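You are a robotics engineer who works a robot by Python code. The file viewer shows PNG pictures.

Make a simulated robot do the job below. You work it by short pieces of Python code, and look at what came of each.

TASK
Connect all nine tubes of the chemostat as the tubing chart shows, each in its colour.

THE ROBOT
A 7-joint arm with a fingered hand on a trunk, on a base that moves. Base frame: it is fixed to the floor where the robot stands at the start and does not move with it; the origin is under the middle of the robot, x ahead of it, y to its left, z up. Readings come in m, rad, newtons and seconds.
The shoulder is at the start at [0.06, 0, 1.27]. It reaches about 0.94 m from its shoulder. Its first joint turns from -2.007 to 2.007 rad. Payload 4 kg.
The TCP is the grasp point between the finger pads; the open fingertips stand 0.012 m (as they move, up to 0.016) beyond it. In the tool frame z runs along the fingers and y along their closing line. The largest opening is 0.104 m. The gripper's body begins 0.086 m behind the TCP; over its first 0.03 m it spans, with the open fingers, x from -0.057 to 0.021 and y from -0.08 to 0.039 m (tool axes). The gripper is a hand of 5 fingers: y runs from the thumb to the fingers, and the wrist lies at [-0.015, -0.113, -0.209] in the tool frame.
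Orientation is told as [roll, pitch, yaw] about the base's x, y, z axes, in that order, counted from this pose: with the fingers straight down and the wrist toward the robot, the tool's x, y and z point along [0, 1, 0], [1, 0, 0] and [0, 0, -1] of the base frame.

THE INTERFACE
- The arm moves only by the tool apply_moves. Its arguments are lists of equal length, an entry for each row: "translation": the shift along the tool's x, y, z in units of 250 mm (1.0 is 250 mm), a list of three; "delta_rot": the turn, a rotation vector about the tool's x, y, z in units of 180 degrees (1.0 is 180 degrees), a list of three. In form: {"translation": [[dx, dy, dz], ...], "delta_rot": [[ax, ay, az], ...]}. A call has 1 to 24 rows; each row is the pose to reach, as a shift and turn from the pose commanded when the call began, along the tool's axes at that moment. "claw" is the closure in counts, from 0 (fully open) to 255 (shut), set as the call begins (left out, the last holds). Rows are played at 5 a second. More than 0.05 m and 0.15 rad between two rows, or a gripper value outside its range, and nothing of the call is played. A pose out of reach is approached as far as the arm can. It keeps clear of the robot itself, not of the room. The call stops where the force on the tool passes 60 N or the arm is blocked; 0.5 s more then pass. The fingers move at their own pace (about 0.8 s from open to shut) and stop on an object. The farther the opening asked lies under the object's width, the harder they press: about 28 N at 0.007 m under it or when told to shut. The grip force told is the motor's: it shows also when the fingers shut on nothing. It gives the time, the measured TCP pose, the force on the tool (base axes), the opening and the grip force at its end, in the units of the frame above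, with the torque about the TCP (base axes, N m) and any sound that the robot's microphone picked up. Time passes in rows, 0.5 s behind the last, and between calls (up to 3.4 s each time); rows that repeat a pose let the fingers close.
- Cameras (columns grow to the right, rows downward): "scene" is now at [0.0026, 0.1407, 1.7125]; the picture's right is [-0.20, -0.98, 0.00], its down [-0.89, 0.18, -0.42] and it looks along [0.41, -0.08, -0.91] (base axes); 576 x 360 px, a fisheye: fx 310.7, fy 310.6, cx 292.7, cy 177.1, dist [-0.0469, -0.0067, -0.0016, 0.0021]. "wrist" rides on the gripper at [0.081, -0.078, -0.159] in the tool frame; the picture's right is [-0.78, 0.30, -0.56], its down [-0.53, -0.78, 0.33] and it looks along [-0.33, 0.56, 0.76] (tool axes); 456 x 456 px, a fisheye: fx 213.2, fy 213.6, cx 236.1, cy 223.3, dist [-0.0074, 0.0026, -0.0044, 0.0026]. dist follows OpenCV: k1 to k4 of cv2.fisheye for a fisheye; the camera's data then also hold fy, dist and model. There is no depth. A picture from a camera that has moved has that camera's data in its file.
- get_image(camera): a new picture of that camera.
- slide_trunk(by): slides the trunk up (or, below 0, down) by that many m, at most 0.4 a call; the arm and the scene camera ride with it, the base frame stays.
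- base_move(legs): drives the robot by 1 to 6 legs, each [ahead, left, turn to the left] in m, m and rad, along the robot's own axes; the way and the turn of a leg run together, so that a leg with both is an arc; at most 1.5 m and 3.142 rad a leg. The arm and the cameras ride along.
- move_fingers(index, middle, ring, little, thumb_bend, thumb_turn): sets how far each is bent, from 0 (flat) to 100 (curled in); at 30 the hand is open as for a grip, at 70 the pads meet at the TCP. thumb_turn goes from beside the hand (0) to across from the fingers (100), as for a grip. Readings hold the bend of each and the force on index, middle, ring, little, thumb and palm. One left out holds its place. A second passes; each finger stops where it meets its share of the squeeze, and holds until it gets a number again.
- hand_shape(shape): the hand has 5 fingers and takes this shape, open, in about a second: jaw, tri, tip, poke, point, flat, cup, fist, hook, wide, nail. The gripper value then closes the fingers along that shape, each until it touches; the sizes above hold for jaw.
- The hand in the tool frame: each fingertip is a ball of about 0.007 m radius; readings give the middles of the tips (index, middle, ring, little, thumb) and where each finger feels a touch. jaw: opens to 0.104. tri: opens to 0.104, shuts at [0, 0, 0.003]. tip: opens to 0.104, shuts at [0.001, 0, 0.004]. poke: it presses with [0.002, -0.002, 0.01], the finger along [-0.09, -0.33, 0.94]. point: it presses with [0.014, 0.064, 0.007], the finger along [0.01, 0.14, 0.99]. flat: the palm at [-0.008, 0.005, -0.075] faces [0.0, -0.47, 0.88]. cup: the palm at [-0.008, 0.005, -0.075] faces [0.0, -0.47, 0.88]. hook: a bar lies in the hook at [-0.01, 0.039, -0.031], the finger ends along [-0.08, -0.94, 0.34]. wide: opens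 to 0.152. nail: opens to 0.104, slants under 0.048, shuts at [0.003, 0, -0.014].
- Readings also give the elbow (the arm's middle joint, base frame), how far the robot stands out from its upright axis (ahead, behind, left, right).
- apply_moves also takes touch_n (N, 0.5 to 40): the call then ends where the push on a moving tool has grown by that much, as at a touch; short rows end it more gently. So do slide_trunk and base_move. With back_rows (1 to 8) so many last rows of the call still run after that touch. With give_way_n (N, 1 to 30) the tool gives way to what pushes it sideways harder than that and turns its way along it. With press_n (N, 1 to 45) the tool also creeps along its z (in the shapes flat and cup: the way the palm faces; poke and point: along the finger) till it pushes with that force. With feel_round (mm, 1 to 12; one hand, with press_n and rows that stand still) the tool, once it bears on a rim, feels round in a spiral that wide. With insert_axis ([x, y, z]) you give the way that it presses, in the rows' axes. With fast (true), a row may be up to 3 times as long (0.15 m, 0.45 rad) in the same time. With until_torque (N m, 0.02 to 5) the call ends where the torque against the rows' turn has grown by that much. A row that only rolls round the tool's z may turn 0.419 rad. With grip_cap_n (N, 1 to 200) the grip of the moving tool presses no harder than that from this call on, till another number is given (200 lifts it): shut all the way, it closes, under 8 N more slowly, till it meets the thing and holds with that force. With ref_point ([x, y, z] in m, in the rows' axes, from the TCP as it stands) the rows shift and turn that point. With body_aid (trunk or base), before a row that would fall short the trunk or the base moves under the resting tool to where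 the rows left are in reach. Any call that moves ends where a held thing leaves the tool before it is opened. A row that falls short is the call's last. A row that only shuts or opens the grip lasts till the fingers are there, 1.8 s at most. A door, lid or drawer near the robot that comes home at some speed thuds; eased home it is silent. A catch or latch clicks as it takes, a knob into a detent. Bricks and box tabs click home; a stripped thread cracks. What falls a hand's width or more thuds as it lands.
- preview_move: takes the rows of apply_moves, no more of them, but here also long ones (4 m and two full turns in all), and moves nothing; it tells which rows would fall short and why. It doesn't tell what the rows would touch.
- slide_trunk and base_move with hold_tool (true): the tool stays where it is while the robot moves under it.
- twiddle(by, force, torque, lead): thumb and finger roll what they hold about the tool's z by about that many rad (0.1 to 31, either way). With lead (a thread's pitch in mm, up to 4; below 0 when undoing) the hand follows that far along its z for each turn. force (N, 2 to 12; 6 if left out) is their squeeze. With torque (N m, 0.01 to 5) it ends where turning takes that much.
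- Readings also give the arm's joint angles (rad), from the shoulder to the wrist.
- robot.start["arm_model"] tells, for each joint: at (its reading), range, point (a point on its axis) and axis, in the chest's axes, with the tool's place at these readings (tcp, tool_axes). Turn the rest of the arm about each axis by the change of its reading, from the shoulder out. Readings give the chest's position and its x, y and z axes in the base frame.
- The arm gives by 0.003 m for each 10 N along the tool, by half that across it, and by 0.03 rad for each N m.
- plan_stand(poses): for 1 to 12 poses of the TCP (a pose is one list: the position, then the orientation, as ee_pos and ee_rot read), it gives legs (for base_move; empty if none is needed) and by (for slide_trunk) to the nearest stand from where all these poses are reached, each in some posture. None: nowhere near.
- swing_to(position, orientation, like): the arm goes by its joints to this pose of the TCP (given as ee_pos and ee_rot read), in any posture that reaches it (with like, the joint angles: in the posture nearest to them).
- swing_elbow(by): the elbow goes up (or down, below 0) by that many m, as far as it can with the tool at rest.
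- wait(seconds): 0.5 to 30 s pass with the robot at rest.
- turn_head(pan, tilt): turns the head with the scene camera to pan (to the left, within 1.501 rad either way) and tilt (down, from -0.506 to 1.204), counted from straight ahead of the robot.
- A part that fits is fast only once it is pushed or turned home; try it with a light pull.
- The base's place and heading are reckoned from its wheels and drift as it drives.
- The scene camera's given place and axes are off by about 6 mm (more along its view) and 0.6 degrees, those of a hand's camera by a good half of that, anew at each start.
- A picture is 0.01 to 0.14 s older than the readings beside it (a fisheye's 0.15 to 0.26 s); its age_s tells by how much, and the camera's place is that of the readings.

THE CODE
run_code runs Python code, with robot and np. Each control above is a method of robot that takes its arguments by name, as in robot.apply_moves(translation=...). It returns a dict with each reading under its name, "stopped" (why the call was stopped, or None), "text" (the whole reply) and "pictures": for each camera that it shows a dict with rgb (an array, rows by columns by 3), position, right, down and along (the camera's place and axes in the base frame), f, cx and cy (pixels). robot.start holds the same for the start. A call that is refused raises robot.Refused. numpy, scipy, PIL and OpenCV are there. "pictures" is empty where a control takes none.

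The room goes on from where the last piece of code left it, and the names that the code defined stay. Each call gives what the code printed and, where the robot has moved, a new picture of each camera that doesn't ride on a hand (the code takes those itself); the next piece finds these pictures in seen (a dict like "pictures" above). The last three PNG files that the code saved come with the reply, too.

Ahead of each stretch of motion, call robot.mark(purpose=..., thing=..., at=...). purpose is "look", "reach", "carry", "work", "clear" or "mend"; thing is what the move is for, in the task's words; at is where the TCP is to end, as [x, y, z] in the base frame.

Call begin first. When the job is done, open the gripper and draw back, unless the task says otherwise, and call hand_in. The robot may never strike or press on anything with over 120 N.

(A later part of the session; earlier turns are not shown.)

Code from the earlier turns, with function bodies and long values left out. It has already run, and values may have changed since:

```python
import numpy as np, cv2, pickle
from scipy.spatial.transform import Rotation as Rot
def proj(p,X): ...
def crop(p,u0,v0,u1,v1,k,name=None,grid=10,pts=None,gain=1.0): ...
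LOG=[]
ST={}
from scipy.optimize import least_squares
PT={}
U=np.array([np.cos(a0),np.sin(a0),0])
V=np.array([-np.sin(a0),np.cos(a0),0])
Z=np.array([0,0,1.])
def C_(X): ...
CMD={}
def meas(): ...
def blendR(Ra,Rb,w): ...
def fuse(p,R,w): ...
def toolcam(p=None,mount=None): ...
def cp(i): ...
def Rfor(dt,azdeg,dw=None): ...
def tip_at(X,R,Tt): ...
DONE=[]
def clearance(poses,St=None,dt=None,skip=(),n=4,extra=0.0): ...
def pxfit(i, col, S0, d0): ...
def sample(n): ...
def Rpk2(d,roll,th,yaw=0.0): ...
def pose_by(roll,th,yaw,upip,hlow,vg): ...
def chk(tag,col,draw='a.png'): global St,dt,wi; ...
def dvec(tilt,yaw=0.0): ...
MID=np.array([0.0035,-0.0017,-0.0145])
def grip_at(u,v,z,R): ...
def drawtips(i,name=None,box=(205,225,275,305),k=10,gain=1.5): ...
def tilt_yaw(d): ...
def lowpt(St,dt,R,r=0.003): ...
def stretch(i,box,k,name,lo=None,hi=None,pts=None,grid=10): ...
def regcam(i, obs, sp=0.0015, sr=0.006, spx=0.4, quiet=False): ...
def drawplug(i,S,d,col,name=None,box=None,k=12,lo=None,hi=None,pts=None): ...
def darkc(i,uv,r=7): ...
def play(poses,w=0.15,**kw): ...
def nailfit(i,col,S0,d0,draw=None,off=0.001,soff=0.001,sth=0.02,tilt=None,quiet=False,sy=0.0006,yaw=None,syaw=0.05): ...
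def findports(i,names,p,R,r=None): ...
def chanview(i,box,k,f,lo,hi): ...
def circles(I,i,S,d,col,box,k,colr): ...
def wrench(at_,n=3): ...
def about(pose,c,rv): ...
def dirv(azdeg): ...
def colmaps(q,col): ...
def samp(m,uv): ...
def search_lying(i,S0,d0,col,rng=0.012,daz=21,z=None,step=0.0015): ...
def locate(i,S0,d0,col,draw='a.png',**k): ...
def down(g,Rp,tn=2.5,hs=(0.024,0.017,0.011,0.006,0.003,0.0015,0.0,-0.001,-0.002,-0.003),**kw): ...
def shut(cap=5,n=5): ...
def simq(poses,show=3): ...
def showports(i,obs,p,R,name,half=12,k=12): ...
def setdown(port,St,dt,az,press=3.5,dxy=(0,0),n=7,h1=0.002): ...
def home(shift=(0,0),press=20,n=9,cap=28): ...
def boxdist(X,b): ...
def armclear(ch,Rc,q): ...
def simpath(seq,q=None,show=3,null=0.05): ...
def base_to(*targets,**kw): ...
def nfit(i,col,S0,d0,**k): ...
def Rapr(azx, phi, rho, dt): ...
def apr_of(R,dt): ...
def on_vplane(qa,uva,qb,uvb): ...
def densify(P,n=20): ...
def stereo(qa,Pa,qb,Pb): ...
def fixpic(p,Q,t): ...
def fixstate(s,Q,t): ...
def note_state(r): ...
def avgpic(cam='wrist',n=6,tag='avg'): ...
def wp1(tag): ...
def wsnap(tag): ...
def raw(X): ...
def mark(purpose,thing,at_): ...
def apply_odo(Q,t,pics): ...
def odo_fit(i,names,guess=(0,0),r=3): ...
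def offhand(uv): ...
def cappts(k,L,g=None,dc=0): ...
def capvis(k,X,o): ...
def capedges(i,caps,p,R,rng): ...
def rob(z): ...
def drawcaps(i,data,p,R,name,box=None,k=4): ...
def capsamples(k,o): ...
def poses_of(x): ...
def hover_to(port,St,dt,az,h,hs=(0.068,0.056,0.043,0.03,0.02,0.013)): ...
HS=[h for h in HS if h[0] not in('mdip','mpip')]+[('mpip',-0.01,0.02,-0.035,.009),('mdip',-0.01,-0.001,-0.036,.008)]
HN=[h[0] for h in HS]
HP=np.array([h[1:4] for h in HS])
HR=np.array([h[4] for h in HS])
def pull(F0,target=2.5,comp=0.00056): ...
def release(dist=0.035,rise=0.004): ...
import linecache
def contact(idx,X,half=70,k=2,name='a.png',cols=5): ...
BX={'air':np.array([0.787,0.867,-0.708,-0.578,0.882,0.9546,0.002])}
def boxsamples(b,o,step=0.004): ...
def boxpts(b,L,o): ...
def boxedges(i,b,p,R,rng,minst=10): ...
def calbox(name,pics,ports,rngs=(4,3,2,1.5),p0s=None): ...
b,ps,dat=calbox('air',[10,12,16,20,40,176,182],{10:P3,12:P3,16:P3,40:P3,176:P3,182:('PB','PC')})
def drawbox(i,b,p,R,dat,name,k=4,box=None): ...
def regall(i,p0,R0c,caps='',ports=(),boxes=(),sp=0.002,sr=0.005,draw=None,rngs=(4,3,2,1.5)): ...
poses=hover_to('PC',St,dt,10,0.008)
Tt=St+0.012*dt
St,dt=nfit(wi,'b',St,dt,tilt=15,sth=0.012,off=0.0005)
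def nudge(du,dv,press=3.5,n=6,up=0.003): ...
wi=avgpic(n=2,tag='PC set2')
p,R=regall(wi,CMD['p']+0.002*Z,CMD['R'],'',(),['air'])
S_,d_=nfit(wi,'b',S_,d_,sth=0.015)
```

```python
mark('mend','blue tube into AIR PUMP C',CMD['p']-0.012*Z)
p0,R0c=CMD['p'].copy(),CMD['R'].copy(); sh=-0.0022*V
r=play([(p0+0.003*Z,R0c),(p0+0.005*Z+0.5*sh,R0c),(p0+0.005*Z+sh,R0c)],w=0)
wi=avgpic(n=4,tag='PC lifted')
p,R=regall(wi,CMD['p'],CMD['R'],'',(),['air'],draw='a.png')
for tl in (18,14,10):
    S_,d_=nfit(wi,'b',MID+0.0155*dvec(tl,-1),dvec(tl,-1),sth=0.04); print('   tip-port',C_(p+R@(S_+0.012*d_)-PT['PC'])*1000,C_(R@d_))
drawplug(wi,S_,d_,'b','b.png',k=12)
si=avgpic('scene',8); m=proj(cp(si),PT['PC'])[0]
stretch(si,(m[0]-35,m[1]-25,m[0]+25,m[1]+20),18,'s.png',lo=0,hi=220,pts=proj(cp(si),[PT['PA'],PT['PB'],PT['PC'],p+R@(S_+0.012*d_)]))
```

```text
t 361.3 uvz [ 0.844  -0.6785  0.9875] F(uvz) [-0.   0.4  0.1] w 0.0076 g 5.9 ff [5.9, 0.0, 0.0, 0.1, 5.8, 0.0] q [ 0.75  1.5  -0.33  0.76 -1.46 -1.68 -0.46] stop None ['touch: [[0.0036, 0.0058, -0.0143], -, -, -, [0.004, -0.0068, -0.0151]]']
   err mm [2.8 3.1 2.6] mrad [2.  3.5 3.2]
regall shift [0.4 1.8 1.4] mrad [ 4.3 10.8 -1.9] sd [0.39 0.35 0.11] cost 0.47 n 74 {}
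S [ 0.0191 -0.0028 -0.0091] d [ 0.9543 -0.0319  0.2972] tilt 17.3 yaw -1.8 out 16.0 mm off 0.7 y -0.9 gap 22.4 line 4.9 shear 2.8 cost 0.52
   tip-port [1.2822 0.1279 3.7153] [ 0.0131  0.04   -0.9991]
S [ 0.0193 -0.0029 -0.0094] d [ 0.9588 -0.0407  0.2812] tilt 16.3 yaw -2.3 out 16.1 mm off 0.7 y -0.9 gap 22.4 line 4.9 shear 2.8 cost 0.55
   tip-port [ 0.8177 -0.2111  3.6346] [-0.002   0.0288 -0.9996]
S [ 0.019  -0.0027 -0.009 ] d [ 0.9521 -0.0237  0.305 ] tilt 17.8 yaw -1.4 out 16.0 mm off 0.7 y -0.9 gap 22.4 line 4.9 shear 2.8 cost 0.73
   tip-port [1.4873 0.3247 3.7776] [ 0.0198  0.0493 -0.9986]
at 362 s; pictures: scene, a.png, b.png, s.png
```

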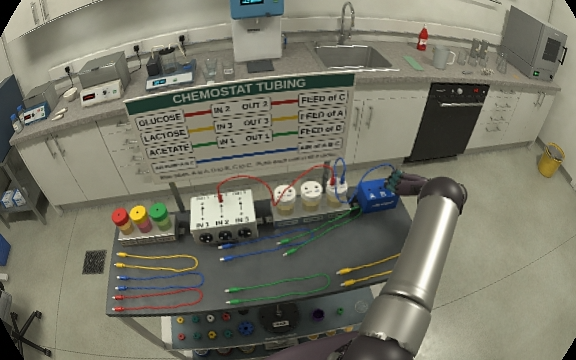

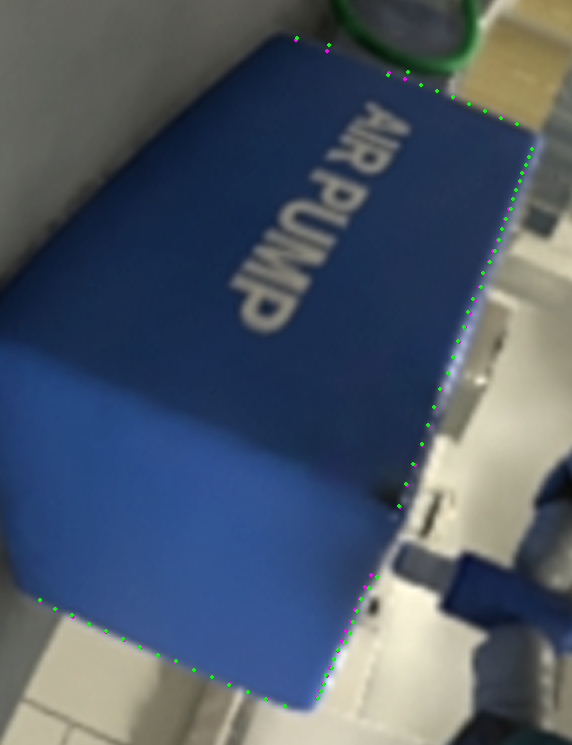

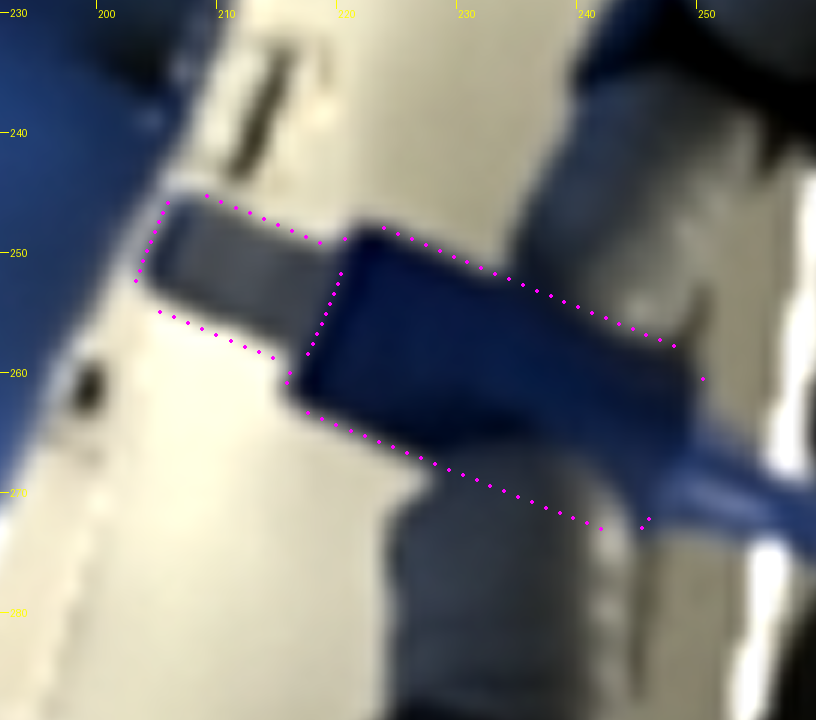

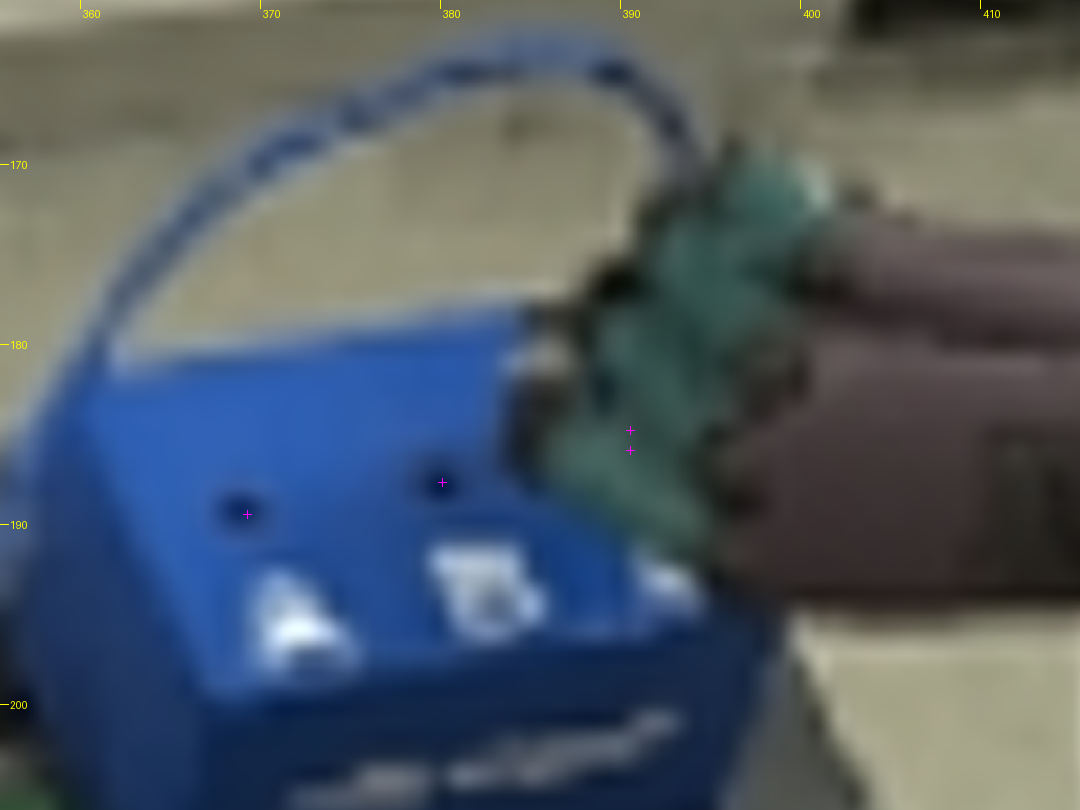

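```python
def lower(du,dv,h,press=3.5,n=6):
    # tip now h above the rim
    z0=meas()[0][2]; p0,R0c=CMD['p'].copy(),CMD['R'].copy(); sh=du*U+dv*V
    r=play([(p0+sh-0.3*(h-0.001)*Z,R0c),(p0+sh-(h-0.001)*Z,R0c)]+[(p0+sh-h*Z,R0c)]*n,press_n=press,insert_axis=((-Z)@CMD['R']).tolist())
    dz=z0-meas()[0][2]; CMD['p'][2]=p0[2]-dz-0.00055*max(r['mean force'][2],0)
    print('depth by readings %.1f mm'%((dz-h)*1000),r['fingertips'][0],r['fingertips'][4],r.get('heard')); return r
St,dt=nfit(wi,'b',St,dt,tilt=16,sth=0.02)
mark('work','blue tube into AIR PUMP C',CMD['p']-0.015*Z)
r=lower(-0.0005,0.0002,0.0034)
wi=avgpic(n=2,tag='PC set3')
p,R=regall(wi,CMD['p']+0.002*Z,CMD['R'],'',(),['air'])
S_,d_=nfit(wi,'b',St,dt,sth=0.015); print('tip-port',C_(p+R@(S_+0.012*d_)-PT['PC'])*1000)
crop(cp(wi),130,150,330,350,5,'w.png',grid=50,gain=1.1)
```

```text
S [ 0.019  -0.0027 -0.0089] d [ 0.9516 -0.0246  0.3063] tilt 17.8 yaw -1.4 out 16.0 mm off 0.7 y -0.9 gap 22.4 line 4.9 shear 2.8 cost 0.59
t 363.4 uvz [ 0.8436 -0.6773  0.9796] F(uvz) [-1.  -0.   3.9] w 0.0076 g 13.2 ff [11.3, 0.1, 0.0, 0.0, 11.4, 0.0] q [ 0.75  1.52 -0.33  0.74 -1.46 -1.68 -0.46] stop None ['mean force: [-0.02, -0.36, 2.41]', 'touch: [[0.0037, 0.0061, -0.0138], -, -, -, [0.0047, -0.0075, -0.0149]]']
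depth by readings 4.5 mm [0.0032, 0.0093, -0.0145] [0.0027, -0.0119, -0.0154] None
regall shift [0.1 1.3 1.3] mrad [ 7.7  8.4 -2. ] sd [0.39 0.36 0.12] cost 0.61 n 70 {}
S [ 0.0178 -0.0029 -0.0099] d [0.9544 0.0018 0.2985] tilt 17.4 yaw 0.1 out 15.7 mm off 0.4 y -1.6 gap 21.2 line 2.4 shear 1.3 cost 0.49
tip-port [ 0.113   0.06   -2.1122]
at 363 s; pictures: scene, w.png
```

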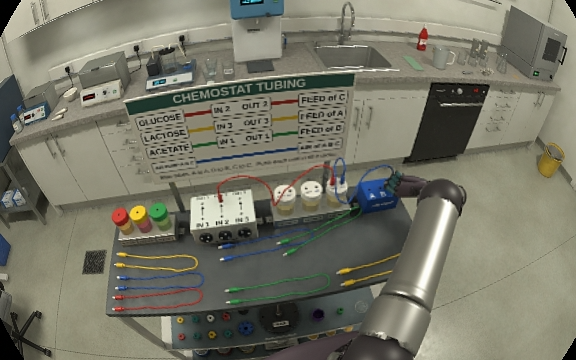

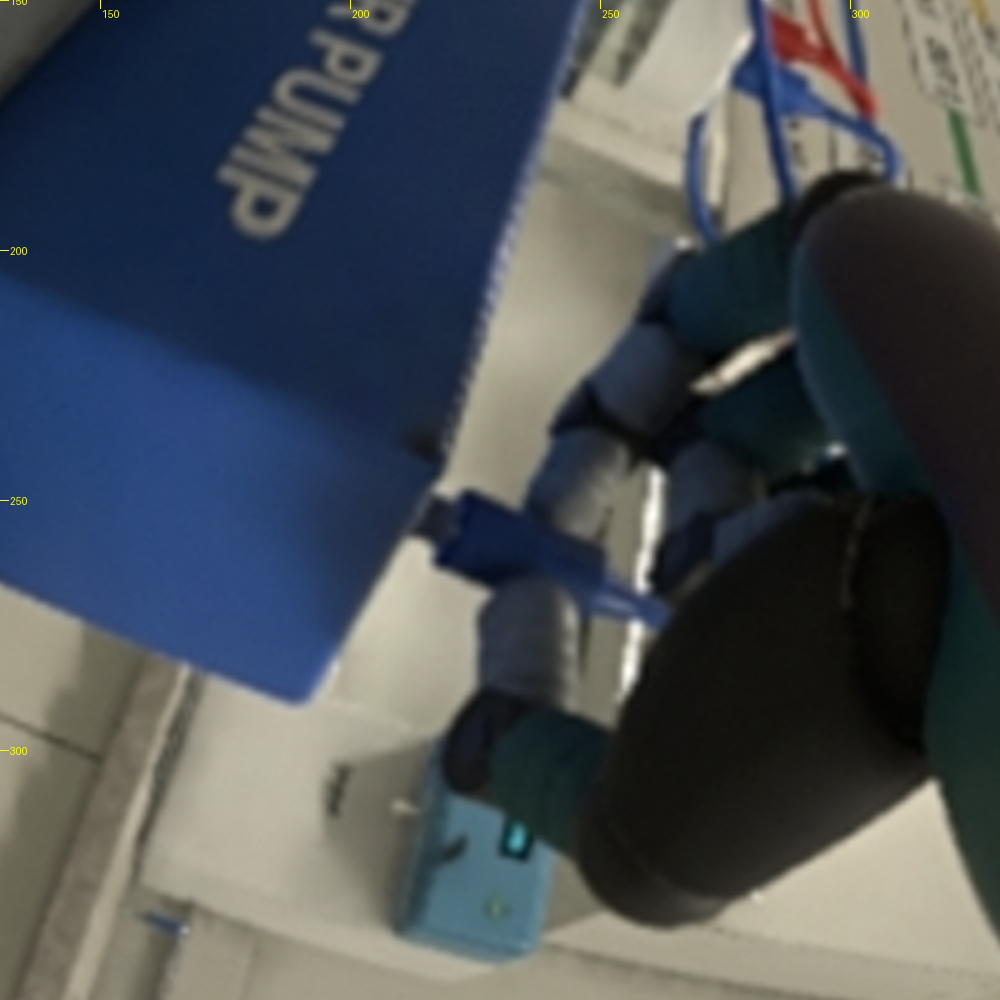

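```python
dw=C_(R@d_); print(dw)
r=home((0.0003,0.0012),n=10,cap=24)
wi=avgpic(n=1,tag='PC home')
crop(cp(wi),130,150,330,350,5,'w.png',grid=50,gain=1.1)
```

```text
[ 0.0115  0.0768 -0.997 ]
t 365.7 uvz [ 0.8434 -0.6776  0.9716] F(uvz) [-2.6  0.7 19.1] w 0.0073 g 23.9 ff [23.2, 0.0, 0.0, 0.1, 24.3, 0.0] q [ 0.75  1.54 -0.33  0.72 -1.45 -1.68 -0.46] stop None ['mean force: [-1.49, -0.63, 15.16]', 'touch: [[0.0026, 0.0052, -0.0138], -, -, -, [0.0005, -0.0063, -0.015]]']
sank 8.0 [0.0032, 0.0093, -0.0145] [0.0001, -0.0111, -0.017] heard None
at 366 s; pictures: scene, w.png
```

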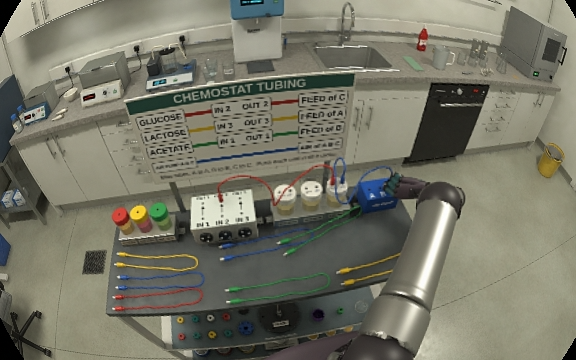

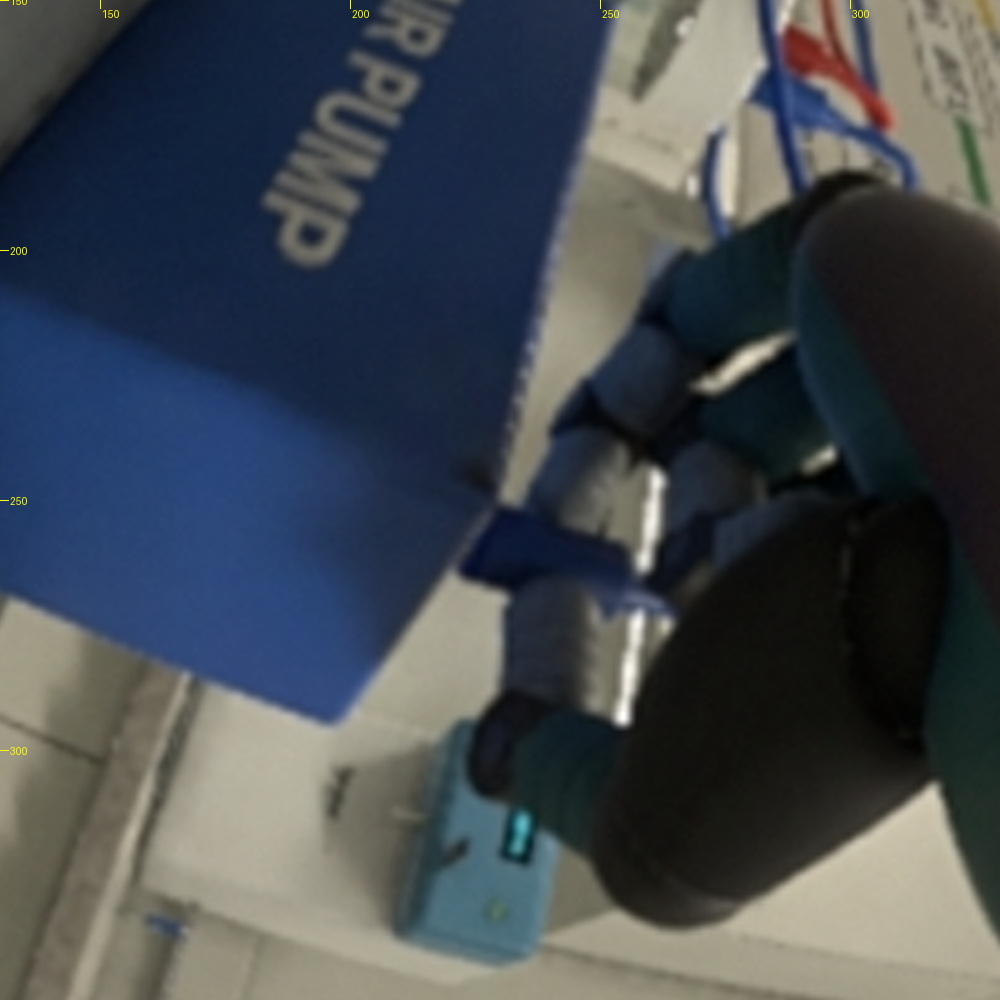

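```python
print(ST['torque'],ST['contact_force'],C_(CMD['p']),C_(meas()[0]))
wi=avgpic(n=4,tag='PC home')
p,R=regall(wi,meas()[0]-0.003*U-0.002*V,meas()[1],'',(),['air'],sp=0.003,sr=0.02,draw='a.png')
for tl in (18,12):
    S_,d_=nfit(wi,'b',MID+0.0125*dvec(tl,-4)-np.array([0.002,0,0]),dvec(tl,-4),sth=0.04); print('   tip-port',C_(p+R@(S_+0.012*d_)-PT['PC'])*1000,C_(R@d_))
drawplug(wi,S_,d_,'b','b.png',k=12)
c=PT['PC']; F=np.array(ST['contact_force']); M=np.array(ST['torque'])-np.cross(c-p,F); print('F',C_(F),'M about port',C_(M))
```

```text
[-0.11, 0.28, -0.04] [-2.7, -0.3, 19.1] [ 0.841  -0.6803  0.9716] [ 0.8434 -0.6776  0.9716]
regall shift [-1.6  0.8  0.3] mrad [  2.    9.3 -26.7] sd [0.69 0.49 0.12] cost 0.36 n 70 {}
S [ 0.0131 -0.0014 -0.0116] d [0.9019 0.2877 0.3222] tilt 19.7 yaw 16.7 out 11.6 mm off 0.4 y -3.5 gap 20.8 line 6.9 shear 8.6 cost 0.47
   tip-port [-2.2933  6.1681 -3.4126] [ 0.0169  0.356  -0.9344]
S [ 0.0146 -0.0028 -0.0123] d [0.9673 0.0623 0.2459] tilt 14.3 yaw 3.6 out 13.2 mm off 0.4 y -2.6 gap 20.8 line 6.9 shear 8.6 cost 0.42
   tip-port [-3.8963  1.9036 -5.4038] [-0.0437  0.1236 -0.9914]
F [-2.6201  0.7176 19.1   ] M about port [ 0.0767  0.0266 -0.0193]
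at 366 s; pictures: a.png, b.png
```

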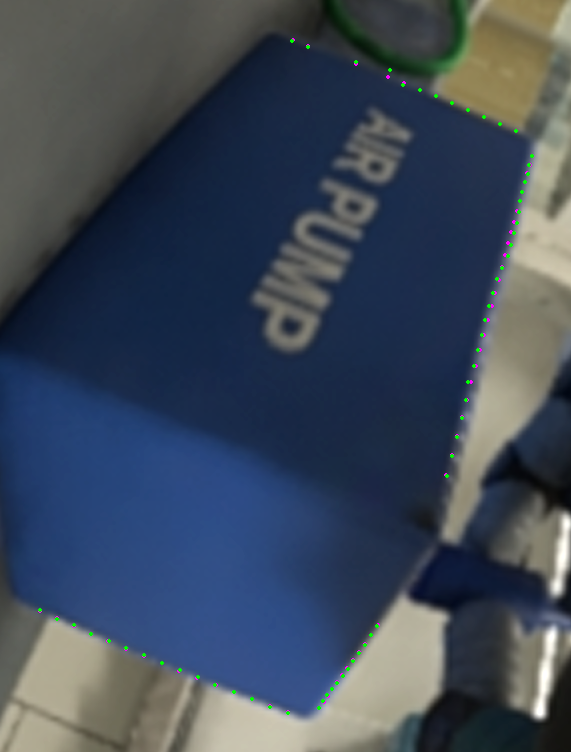

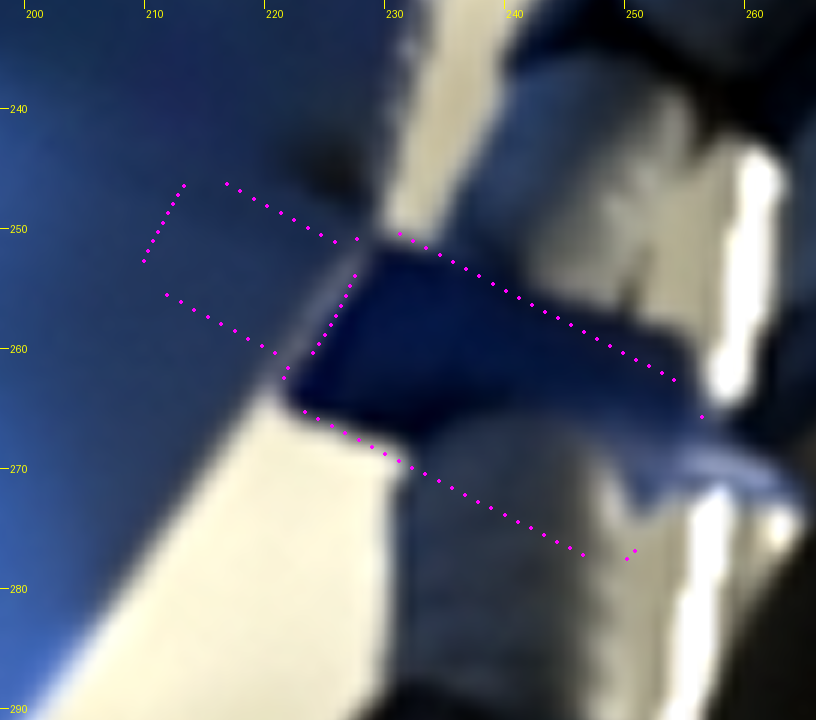

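```python
r=home((-0.0012,0.0003),press=24,n=8,cap=30)
print(r['torque'])
wi=avgpic(n=1,tag='PC home2')
crop(cp(wi),130,150,330,350,5,'w.png',grid=50,gain=1.1)
```

```text
t 367.5 uvz [ 0.8416 -0.6766  0.9693] F(uvz) [-0.6  0.9 22.3] w 0.0067 g 27.8 ff [25.3, 0.0, 0.1, 0.0, 27.5, 0.1] q [ 0.75  1.55 -0.33  0.71 -1.45 -1.68 -0.47] stop None ['mean force: [-1.85, 0.54, 20.84]', 'touch: [[0.003, 0.0056, -0.0146], -, -, -, [-0.0014, -0.0056, -0.0158]]']
sank 2.3 [0.0032, 0.0093, -0.0145] [-0.003, -0.0106, -0.0167] heard None
[-0.09, 0.28, -0.07]
at 368 s; pictures: scene, w.png
```

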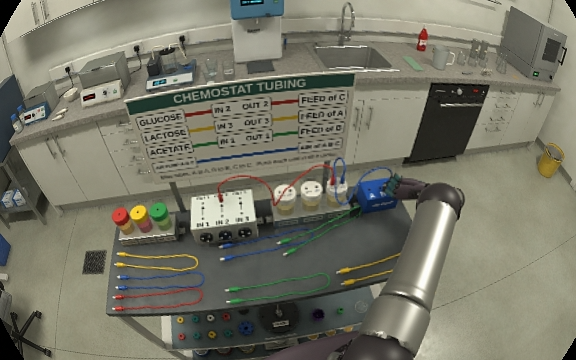

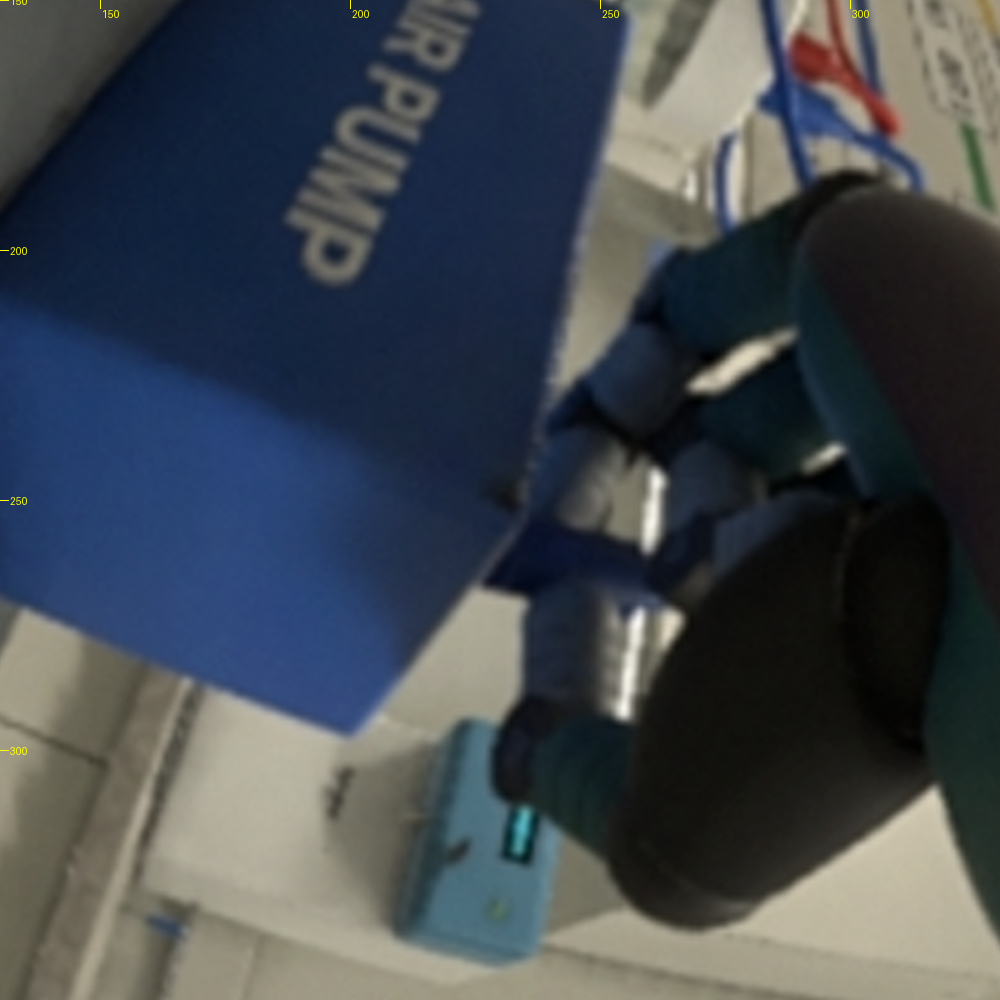

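```python
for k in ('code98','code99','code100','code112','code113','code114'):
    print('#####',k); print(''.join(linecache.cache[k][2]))
wi=avgpic(n=4,tag='PC home2')
p,R=regall(wi,meas()[0]-0.003*U-0.002*V,meas()[1],'',(),['air'],sp=0.003,sr=0.02,draw='a.png')
c=PT['PC']; F=np.array(ST['contact_force']); M=np.array(ST['torque'])-np.cross(c-p,F); print('F',C_(F),'M about port',C_(M))
ft=np.array(ST['fingertips']); print('tips rel port',C_(p+ft[[0,4]]@R.T-c)*1000)
S_=(c+0.006*Z-p)@R; d_=(-Z)@R; print(S_,d_,tilt_yaw(d_))
drawplug(wi,S_,d_,'b','b.png',k=12,lo=0,hi=120)
```

```text
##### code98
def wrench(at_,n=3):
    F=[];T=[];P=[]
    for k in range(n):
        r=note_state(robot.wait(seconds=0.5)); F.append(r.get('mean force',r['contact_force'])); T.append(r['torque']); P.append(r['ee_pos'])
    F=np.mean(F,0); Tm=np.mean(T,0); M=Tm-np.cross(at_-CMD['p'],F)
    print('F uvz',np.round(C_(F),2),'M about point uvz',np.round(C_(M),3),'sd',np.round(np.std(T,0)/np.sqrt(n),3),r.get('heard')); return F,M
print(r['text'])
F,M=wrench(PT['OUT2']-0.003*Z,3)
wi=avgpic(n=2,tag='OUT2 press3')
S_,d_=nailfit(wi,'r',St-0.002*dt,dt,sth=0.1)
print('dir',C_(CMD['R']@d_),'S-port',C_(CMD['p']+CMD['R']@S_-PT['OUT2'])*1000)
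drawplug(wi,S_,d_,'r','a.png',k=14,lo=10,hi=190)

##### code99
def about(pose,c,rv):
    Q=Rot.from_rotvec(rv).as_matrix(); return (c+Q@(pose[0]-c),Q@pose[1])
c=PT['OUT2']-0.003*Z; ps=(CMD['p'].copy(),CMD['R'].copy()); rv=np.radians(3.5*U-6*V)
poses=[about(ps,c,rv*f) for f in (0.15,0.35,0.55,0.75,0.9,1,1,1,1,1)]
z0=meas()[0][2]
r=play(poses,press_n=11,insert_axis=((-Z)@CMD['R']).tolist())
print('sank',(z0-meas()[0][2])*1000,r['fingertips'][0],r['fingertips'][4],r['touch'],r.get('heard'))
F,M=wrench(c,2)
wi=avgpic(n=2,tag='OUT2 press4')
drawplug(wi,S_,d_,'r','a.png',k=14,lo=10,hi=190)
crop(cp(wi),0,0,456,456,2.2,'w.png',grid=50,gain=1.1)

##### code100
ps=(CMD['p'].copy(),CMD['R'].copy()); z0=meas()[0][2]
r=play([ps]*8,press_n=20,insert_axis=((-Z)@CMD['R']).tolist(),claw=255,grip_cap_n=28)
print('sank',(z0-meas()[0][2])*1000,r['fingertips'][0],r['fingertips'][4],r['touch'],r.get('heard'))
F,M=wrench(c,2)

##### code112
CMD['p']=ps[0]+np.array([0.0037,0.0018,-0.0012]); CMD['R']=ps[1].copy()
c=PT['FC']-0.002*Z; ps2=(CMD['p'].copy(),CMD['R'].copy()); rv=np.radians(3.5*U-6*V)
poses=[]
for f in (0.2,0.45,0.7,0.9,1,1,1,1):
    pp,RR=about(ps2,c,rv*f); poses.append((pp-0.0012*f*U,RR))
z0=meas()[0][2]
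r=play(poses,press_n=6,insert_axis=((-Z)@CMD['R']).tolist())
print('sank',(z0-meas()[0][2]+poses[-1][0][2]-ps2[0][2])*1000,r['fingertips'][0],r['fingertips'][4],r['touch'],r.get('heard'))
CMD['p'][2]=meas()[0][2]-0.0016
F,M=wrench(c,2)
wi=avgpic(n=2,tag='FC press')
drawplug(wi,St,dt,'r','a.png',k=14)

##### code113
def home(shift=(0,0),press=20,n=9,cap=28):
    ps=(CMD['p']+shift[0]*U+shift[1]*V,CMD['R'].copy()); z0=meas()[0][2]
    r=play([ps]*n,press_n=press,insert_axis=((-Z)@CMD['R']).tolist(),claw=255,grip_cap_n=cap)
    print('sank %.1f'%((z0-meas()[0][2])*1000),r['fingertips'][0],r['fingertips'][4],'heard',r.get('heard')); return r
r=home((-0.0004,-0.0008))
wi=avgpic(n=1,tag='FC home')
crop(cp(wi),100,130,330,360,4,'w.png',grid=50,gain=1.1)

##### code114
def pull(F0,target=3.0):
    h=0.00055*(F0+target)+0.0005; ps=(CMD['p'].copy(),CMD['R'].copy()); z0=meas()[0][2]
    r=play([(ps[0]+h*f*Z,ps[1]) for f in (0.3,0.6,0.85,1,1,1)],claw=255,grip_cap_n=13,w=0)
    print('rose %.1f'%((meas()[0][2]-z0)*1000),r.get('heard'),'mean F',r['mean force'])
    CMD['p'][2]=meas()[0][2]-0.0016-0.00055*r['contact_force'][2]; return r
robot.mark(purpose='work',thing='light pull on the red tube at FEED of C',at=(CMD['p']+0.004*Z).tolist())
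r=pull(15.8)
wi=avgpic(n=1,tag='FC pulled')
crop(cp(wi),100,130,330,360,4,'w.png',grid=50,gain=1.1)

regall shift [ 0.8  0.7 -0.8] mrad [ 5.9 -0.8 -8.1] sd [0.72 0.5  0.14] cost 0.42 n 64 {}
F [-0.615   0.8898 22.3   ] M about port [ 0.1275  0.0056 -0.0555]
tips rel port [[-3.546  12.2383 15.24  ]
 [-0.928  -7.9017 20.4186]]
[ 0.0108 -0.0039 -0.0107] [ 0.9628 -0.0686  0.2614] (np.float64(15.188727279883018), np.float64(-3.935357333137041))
at 368 s; pictures: a.png, b.png
```

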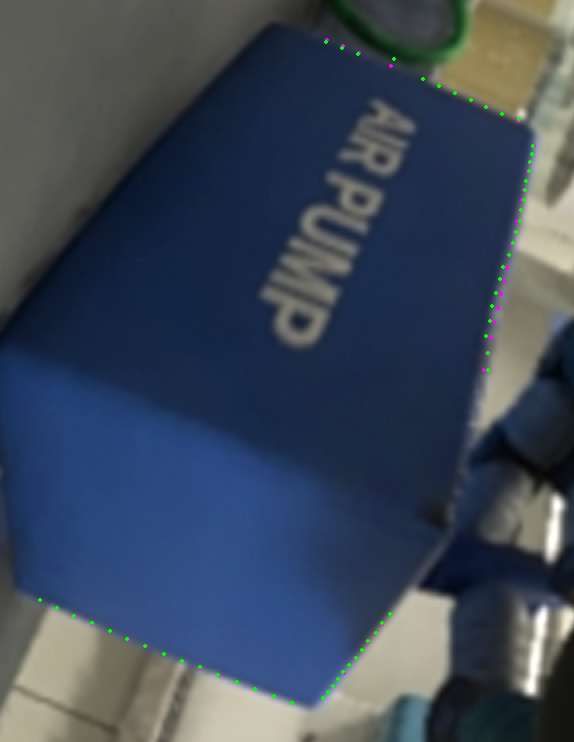

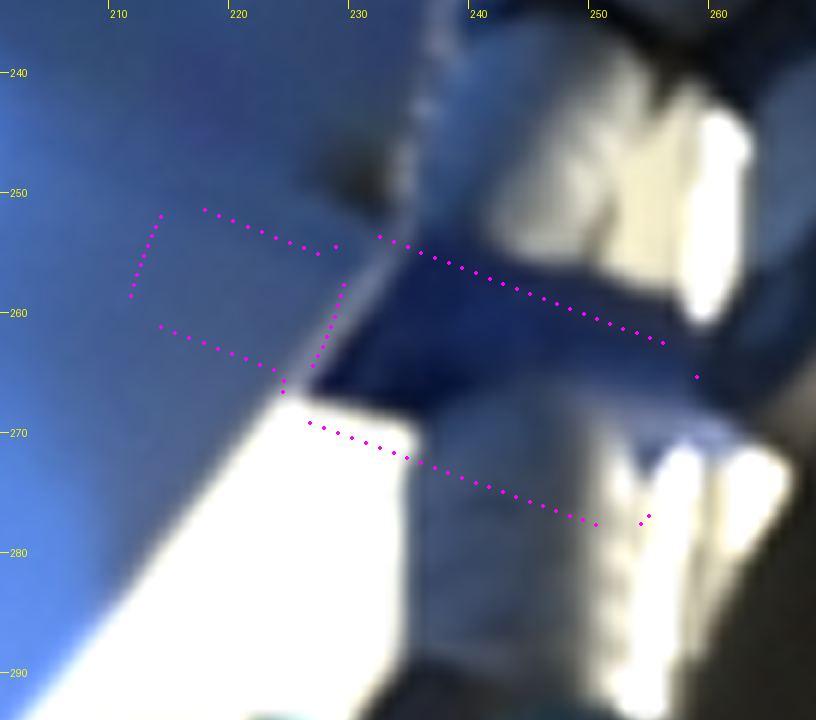

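```python
ps=(CMD['p'].copy(),CMD['R'].copy()); c=ps[0]+ps[1]@((PT['PC']+0.007*Z-p)@R); rv=np.radians(9)*dirv(10)
poses=[about(ps,c,rv*f) for f in (0.15,0.4,0.65,0.85,1,1,1)]
clearance([about((p-0.006*Z,R),PT['PC']+0.001*Z,rv)],n=4)
z0=meas()[0][2]
r=play(poses,press_n=11,insert_axis=((-Z)@CMD['R']).tolist(),claw=255,grip_cap_n=20)
print('sank',(z0-meas()[0][2])*1000,r['fingertips'][0],r['fingertips'][4],r.get('heard'))
wi=avgpic(n=3,tag='PC rolled')
p,R=regall(wi,meas()[0]-0.003*U-0.002*V,meas()[1],'',(),['air'],sp=0.003,sr=0.02)
c=PT['PC']; F=np.array(ST['contact_force']); M=np.array(ST['torque'])-np.cross(c-p,F); print('F',C_(F),'M about port',C_(M))
ft=np.array(ST['fingertips']); print('tips rel port',C_(p+ft[[0,4]]@R.T-c)*1000)
S_=(c+0.006*Z-p)@R; d_=(-Z)@R
drawplug(wi,S_,d_,'b','b.png',k=12,lo=0,hi=120)
```

```text
clearance: ['air/tip_ row0 -2mm', 'table/cam row0 25mm', 'vrack/ipip row0 122mm', 'vC/ipip row0 123mm']
t 369.1 uvz [ 0.8434 -0.6772  0.9691] F(uvz) [-0.1 -0.3 10.6] w 0.0064 g 20.0 ff [19.6, 0.1, 0.0, 0.0, 20.8, 0.0] q [ 0.79  1.61 -0.29  0.62 -1.43 -1.72 -0.32] stop None ['mean force: [-0.68, 0.48, 9.99]', 'touch: [[0.0027, 0.0059, -0.0138], -, -, -, [-0.001, -0.0062, -0.0149]]']
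sank 0.200000000000089 [0.0032, 0.0093, -0.0145] [-0.0024, -0.0107, -0.0164] None
regall shift [ 0.6 -0.2 -0.6] mrad [-7.1 28.3 -5.8] sd [0.79 0.58 0.18] cost 0.33 n 67 {}
F [-0.1107 -0.2788 10.6   ] M about port [ 0.043   0.0325 -0.0235]
tips rel port [[ -1.76    10.5542  17.1114]
 [  1.0398 -10.0549  18.6589]]
at 369 s; pictures: scene, b.png
```

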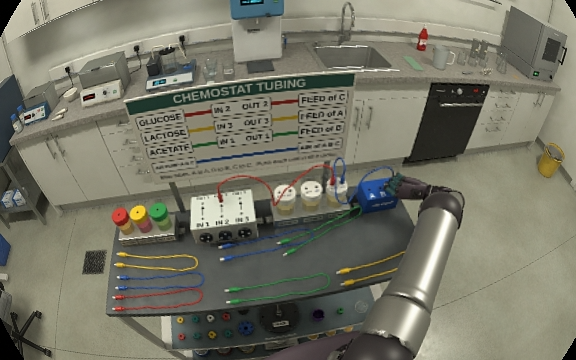

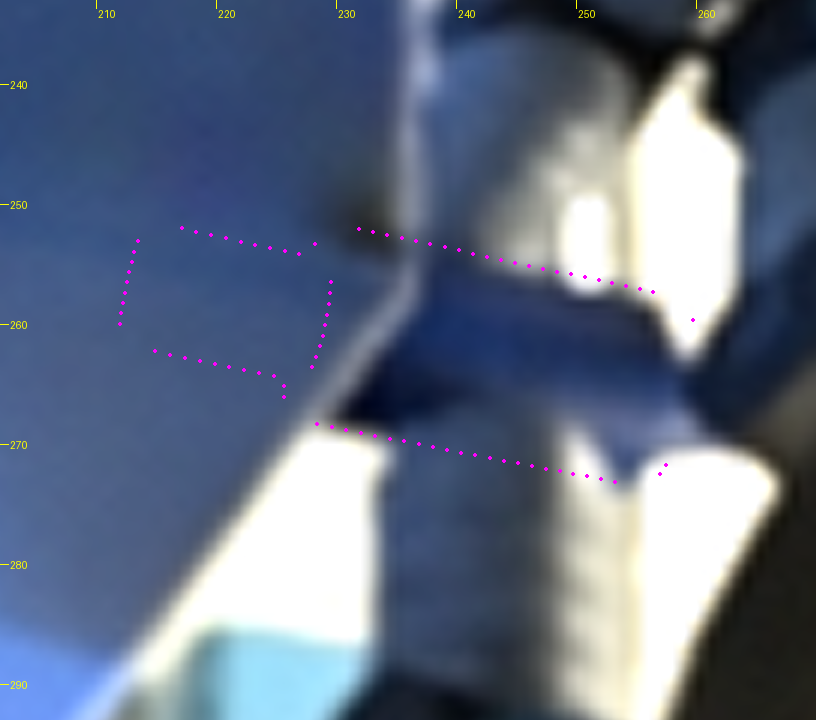

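```python
r=home((0.0,-0.0002),press=22,n=8,cap=27)
print(r['torque'],r.get('touch'))
wi=avgpic(n=1,tag='PC home3')
crop(cp(wi),130,150,330,350,5,'w.png',grid=50,gain=1.1)
```

```text
t 371.0 uvz [ 0.8422 -0.6793  0.9632] F(uvz) [-1.7  0.5 20.3] w 0.0065 g 27.1 ff [24.5, 0.1, 0.1, 0.1, 25.6, 0.0] q [ 0.79  1.63 -0.29  0.59 -1.42 -1.72 -0.31] stop None ['mean force: [-2.01, -0.32, 16.97]', 'touch: [[0.0031, 0.0056, -0.0142], -, -, -, [-0.002, -0.0066, -0.0162]]', 'heard: snap']
sank 5.9 [0.0028, 0.0103, -0.0146] [-0.0044, -0.01, -0.0169] heard snap
[-0.13, 0.27, 0.02] [[0.0031, 0.0056, -0.0142], None, None, None, [-0.002, -0.0066, -0.0162]]
at 371 s; pictures: scene, w.png
```

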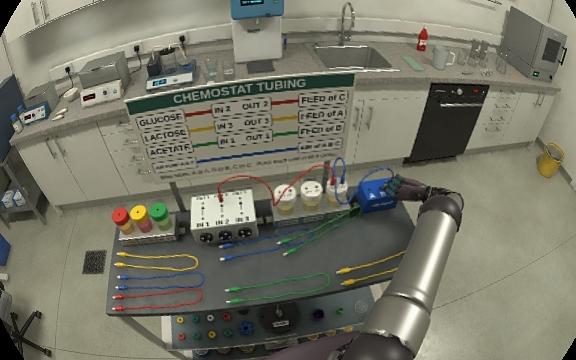

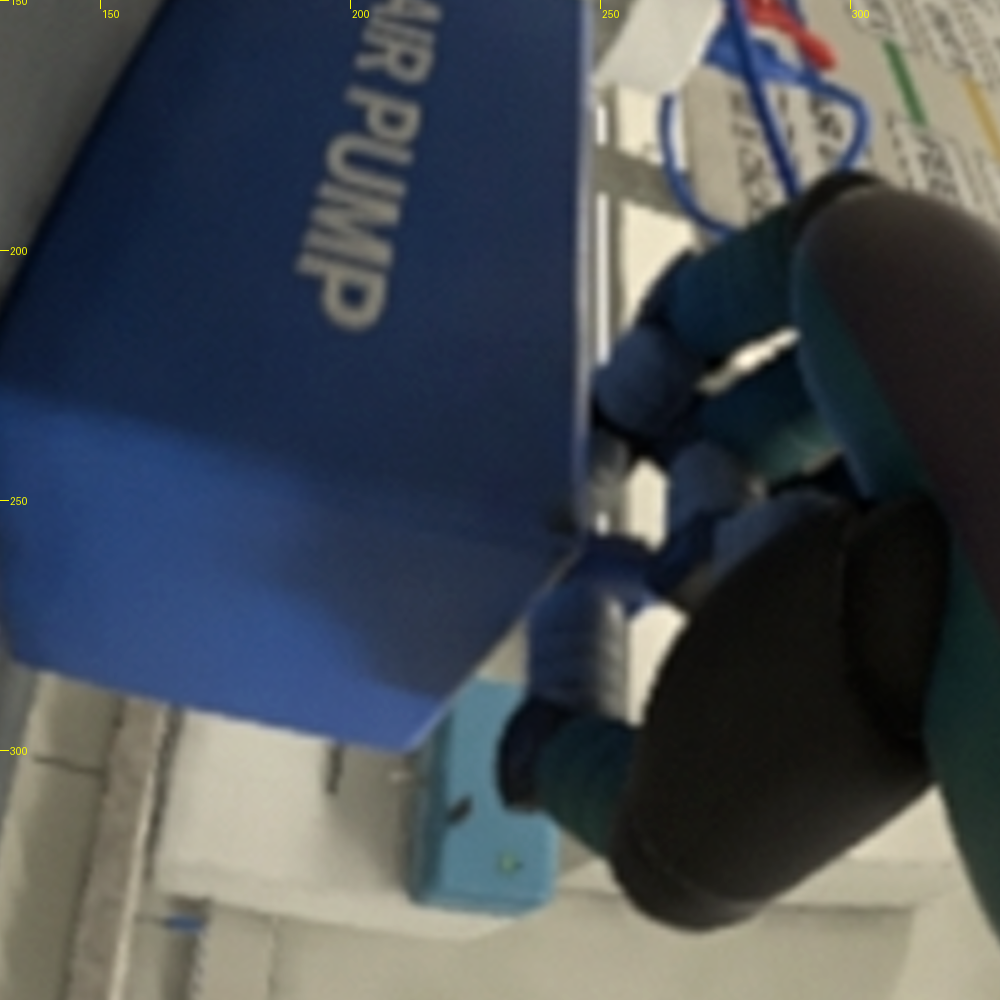

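```python
mark('work','light pull on the blue tube at AIR PUMP C',CMD['p']+0.004*Z)
r=pull(20.3,comp=0.00068); DONE.append('PC')
print(HS[:12])
def clr1(port,az,nb,tilt=12,extra=0,roll=0,out=0.015):
    d_=dvec(tilt); ps=tip_at(PT[port]-0.012*Z,Rfor(d_,az),MID+(out+0.012)*d_)
    ps=about(ps,PT[port]+out*Z,np.radians(roll)*dirv(az)); X=C_(ps[0]+HP@ps[1].T); o={}
    for k in nb:
        c=C_(PT[k]); dd=np.hypot(np.maximum(np.hypot(X[:,0]-c[0],X[:,1]-c[1])-0.0065,0),np.maximum(X[:,2]-c[2]-0.03,0))-HR; o[k]='%s %.0f'%(HN[np.argmin(dd)],dd.min()*1000)
    return o
for az in range(-30,40,10): print(az,clr1('AB',az,['FB','FC']),clr1('FB',az,['AA','AB']),clr1('PB',az,['PA','PC']),clr1('OUT1',az,['IN1','IN2','OUT2']),clr1('OUT3',az,['IN2','IN3','OUT2']))
```

```text
t 372.5 uvz [ 0.842  -0.678   0.9677] F(uvz) [-2.5 -0.3 -2.7] w 0.0066 g 8.8 ff [11.0, 0.0, 0.0, 0.0, 10.5, 0.0] q [ 0.79  1.61 -0.3   0.62 -1.43 -1.72 -0.32] stop None ['mean force: [-2.39, -1.05, -0.99]', 'touch: [[0.0035, 0.0062, -0.0139], -, -, -, [0.0, -0.0069, -0.016]]']
   err mm [  1.9   3.3 -11.5] mrad [-7.2 -0.7 -3.9]
rose 4.5 None mean F [-2.39, -1.05, -0.99] [0.0042, 0.0105, -0.0132]
[('itip', 0.004, 0.01, -0.0135, 0.007), ('idip', 0.004, 0.026, -0.021, 0.008), ('ipip', 0.004, 0.043, -0.04, 0.009), ('iprox', 0.006, 0.037, -0.058, 0.0105), ('imcp', 0.008, 0.03, -0.07, 0.012), ('ttip', 0.003, -0.013, -0.016, 0.0075), ('tip_', 0.002, -0.026, -0.019, 0.008), ('tprox', 0.002, -0.038, -0.023, 0.0095), ('tmcp', 0, -0.04, -0.045, 0.012), ('tmeta', 0, -0.037, -0.066, 0.017), ('imid', 0.004, 0.035, -0.03, 0.008), ('tbase', 0, -0.027, -0.09, 0.014)]
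-30 {'FB': 'mpip -6', 'FC': 'tprox 18'} {'AA': 'ipip -9', 'AB': 'tip_ 6'} {'PA': 'imid -8', 'PC': 'tip_ 12'} {'IN1': 'tmeta -17', 'IN2': 'tmcp 26', 'OUT2': 'tprox 25'} {'IN2': 'palm -7', 'IN3': 'tmeta -17', 'OUT2': 'ipip -7'}
-20 {'FB': 'idip -8', 'FC': 'tprox 12'} {'AA': 'ipip -8', 'AB': 'tip_ 1'} {'PA': 'imid -8', 'PC': 'tprox 6'} {'IN1': 'tmeta -7', 'IN2': 'tmeta 20', 'OUT2': 'tprox 19'} {'IN2': 'palm -6', 'IN3': 'tmeta -7', 'OUT2': 'ipip -3'}
-10 {'FB': 'idip -8', 'FC': 'tprox 5'} {'AA': 'imid -0', 'AB': 'tip_ -3'} {'PA': 'imid -6', 'PC': 'tprox -0'} {'IN1': 'palm 0', 'IN2': 'tmeta 11', 'OUT2': 'tprox 13'} {'IN2': 'palm 3', 'IN3': 'palm 1', 'OUT2': 'ipip 5'}
0 {'FB': 'idip -6', 'FC': 'tprox 0'} {'AA': 'imid 6', 'AB': 'tprox -7'} {'PA': 'idip -0', 'PC': 'tprox -7'} {'IN1': 'palm -3', 'IN2': 'tmeta 3', 'OUT2': 'tprox 9'} {'IN2': 'iprox 10', 'IN3': 'palm -3', 'OUT2': 'imid 14'}
10 {'FB': 'idip -1', 'FC': 'tprox -3'} {'AA': 'idip 12', 'AB': 'tprox -10'} {'PA': 'idip 4', 'PC': 'tprox -10'} {'IN1': 'palm -12', 'IN2': 'tmeta 0', 'OUT2': 'tprox 7'} {'IN2': 'iprox 14', 'IN3': 'palm -12', 'OUT2': 'imid 20'}
20 {'FB': 'idip 4', 'FC': 'tmcp -4'} {'AA': 'idip 16', 'AB': 'tprox -9'} {'PA': 'idip 8', 'PC': 'tprox -10'} {'IN1': 'palm -16', 'IN2': 'tbase -8', 'OUT2': 'tmcp 1'} {'IN2': 'ipip 18', 'IN3': 'palm -16', 'OUT2': 'idip 25'}
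30 {'FB': 'idip 8', 'FC': 'tmcp -12'} {'AA': 'idip 20', 'AB': 'tprox -4'} {'PA': 'idip 13', 'PC': 'tmcp -9'} {'IN1': 'imcp -12', 'IN2': 'palm -14', 'OUT2': 'tmcp -5'} {'IN2': 'ipip 22', 'IN3': 'imcp -12', 'OUT2': 'idip 29'}
at 373 s; pictures: scene
```

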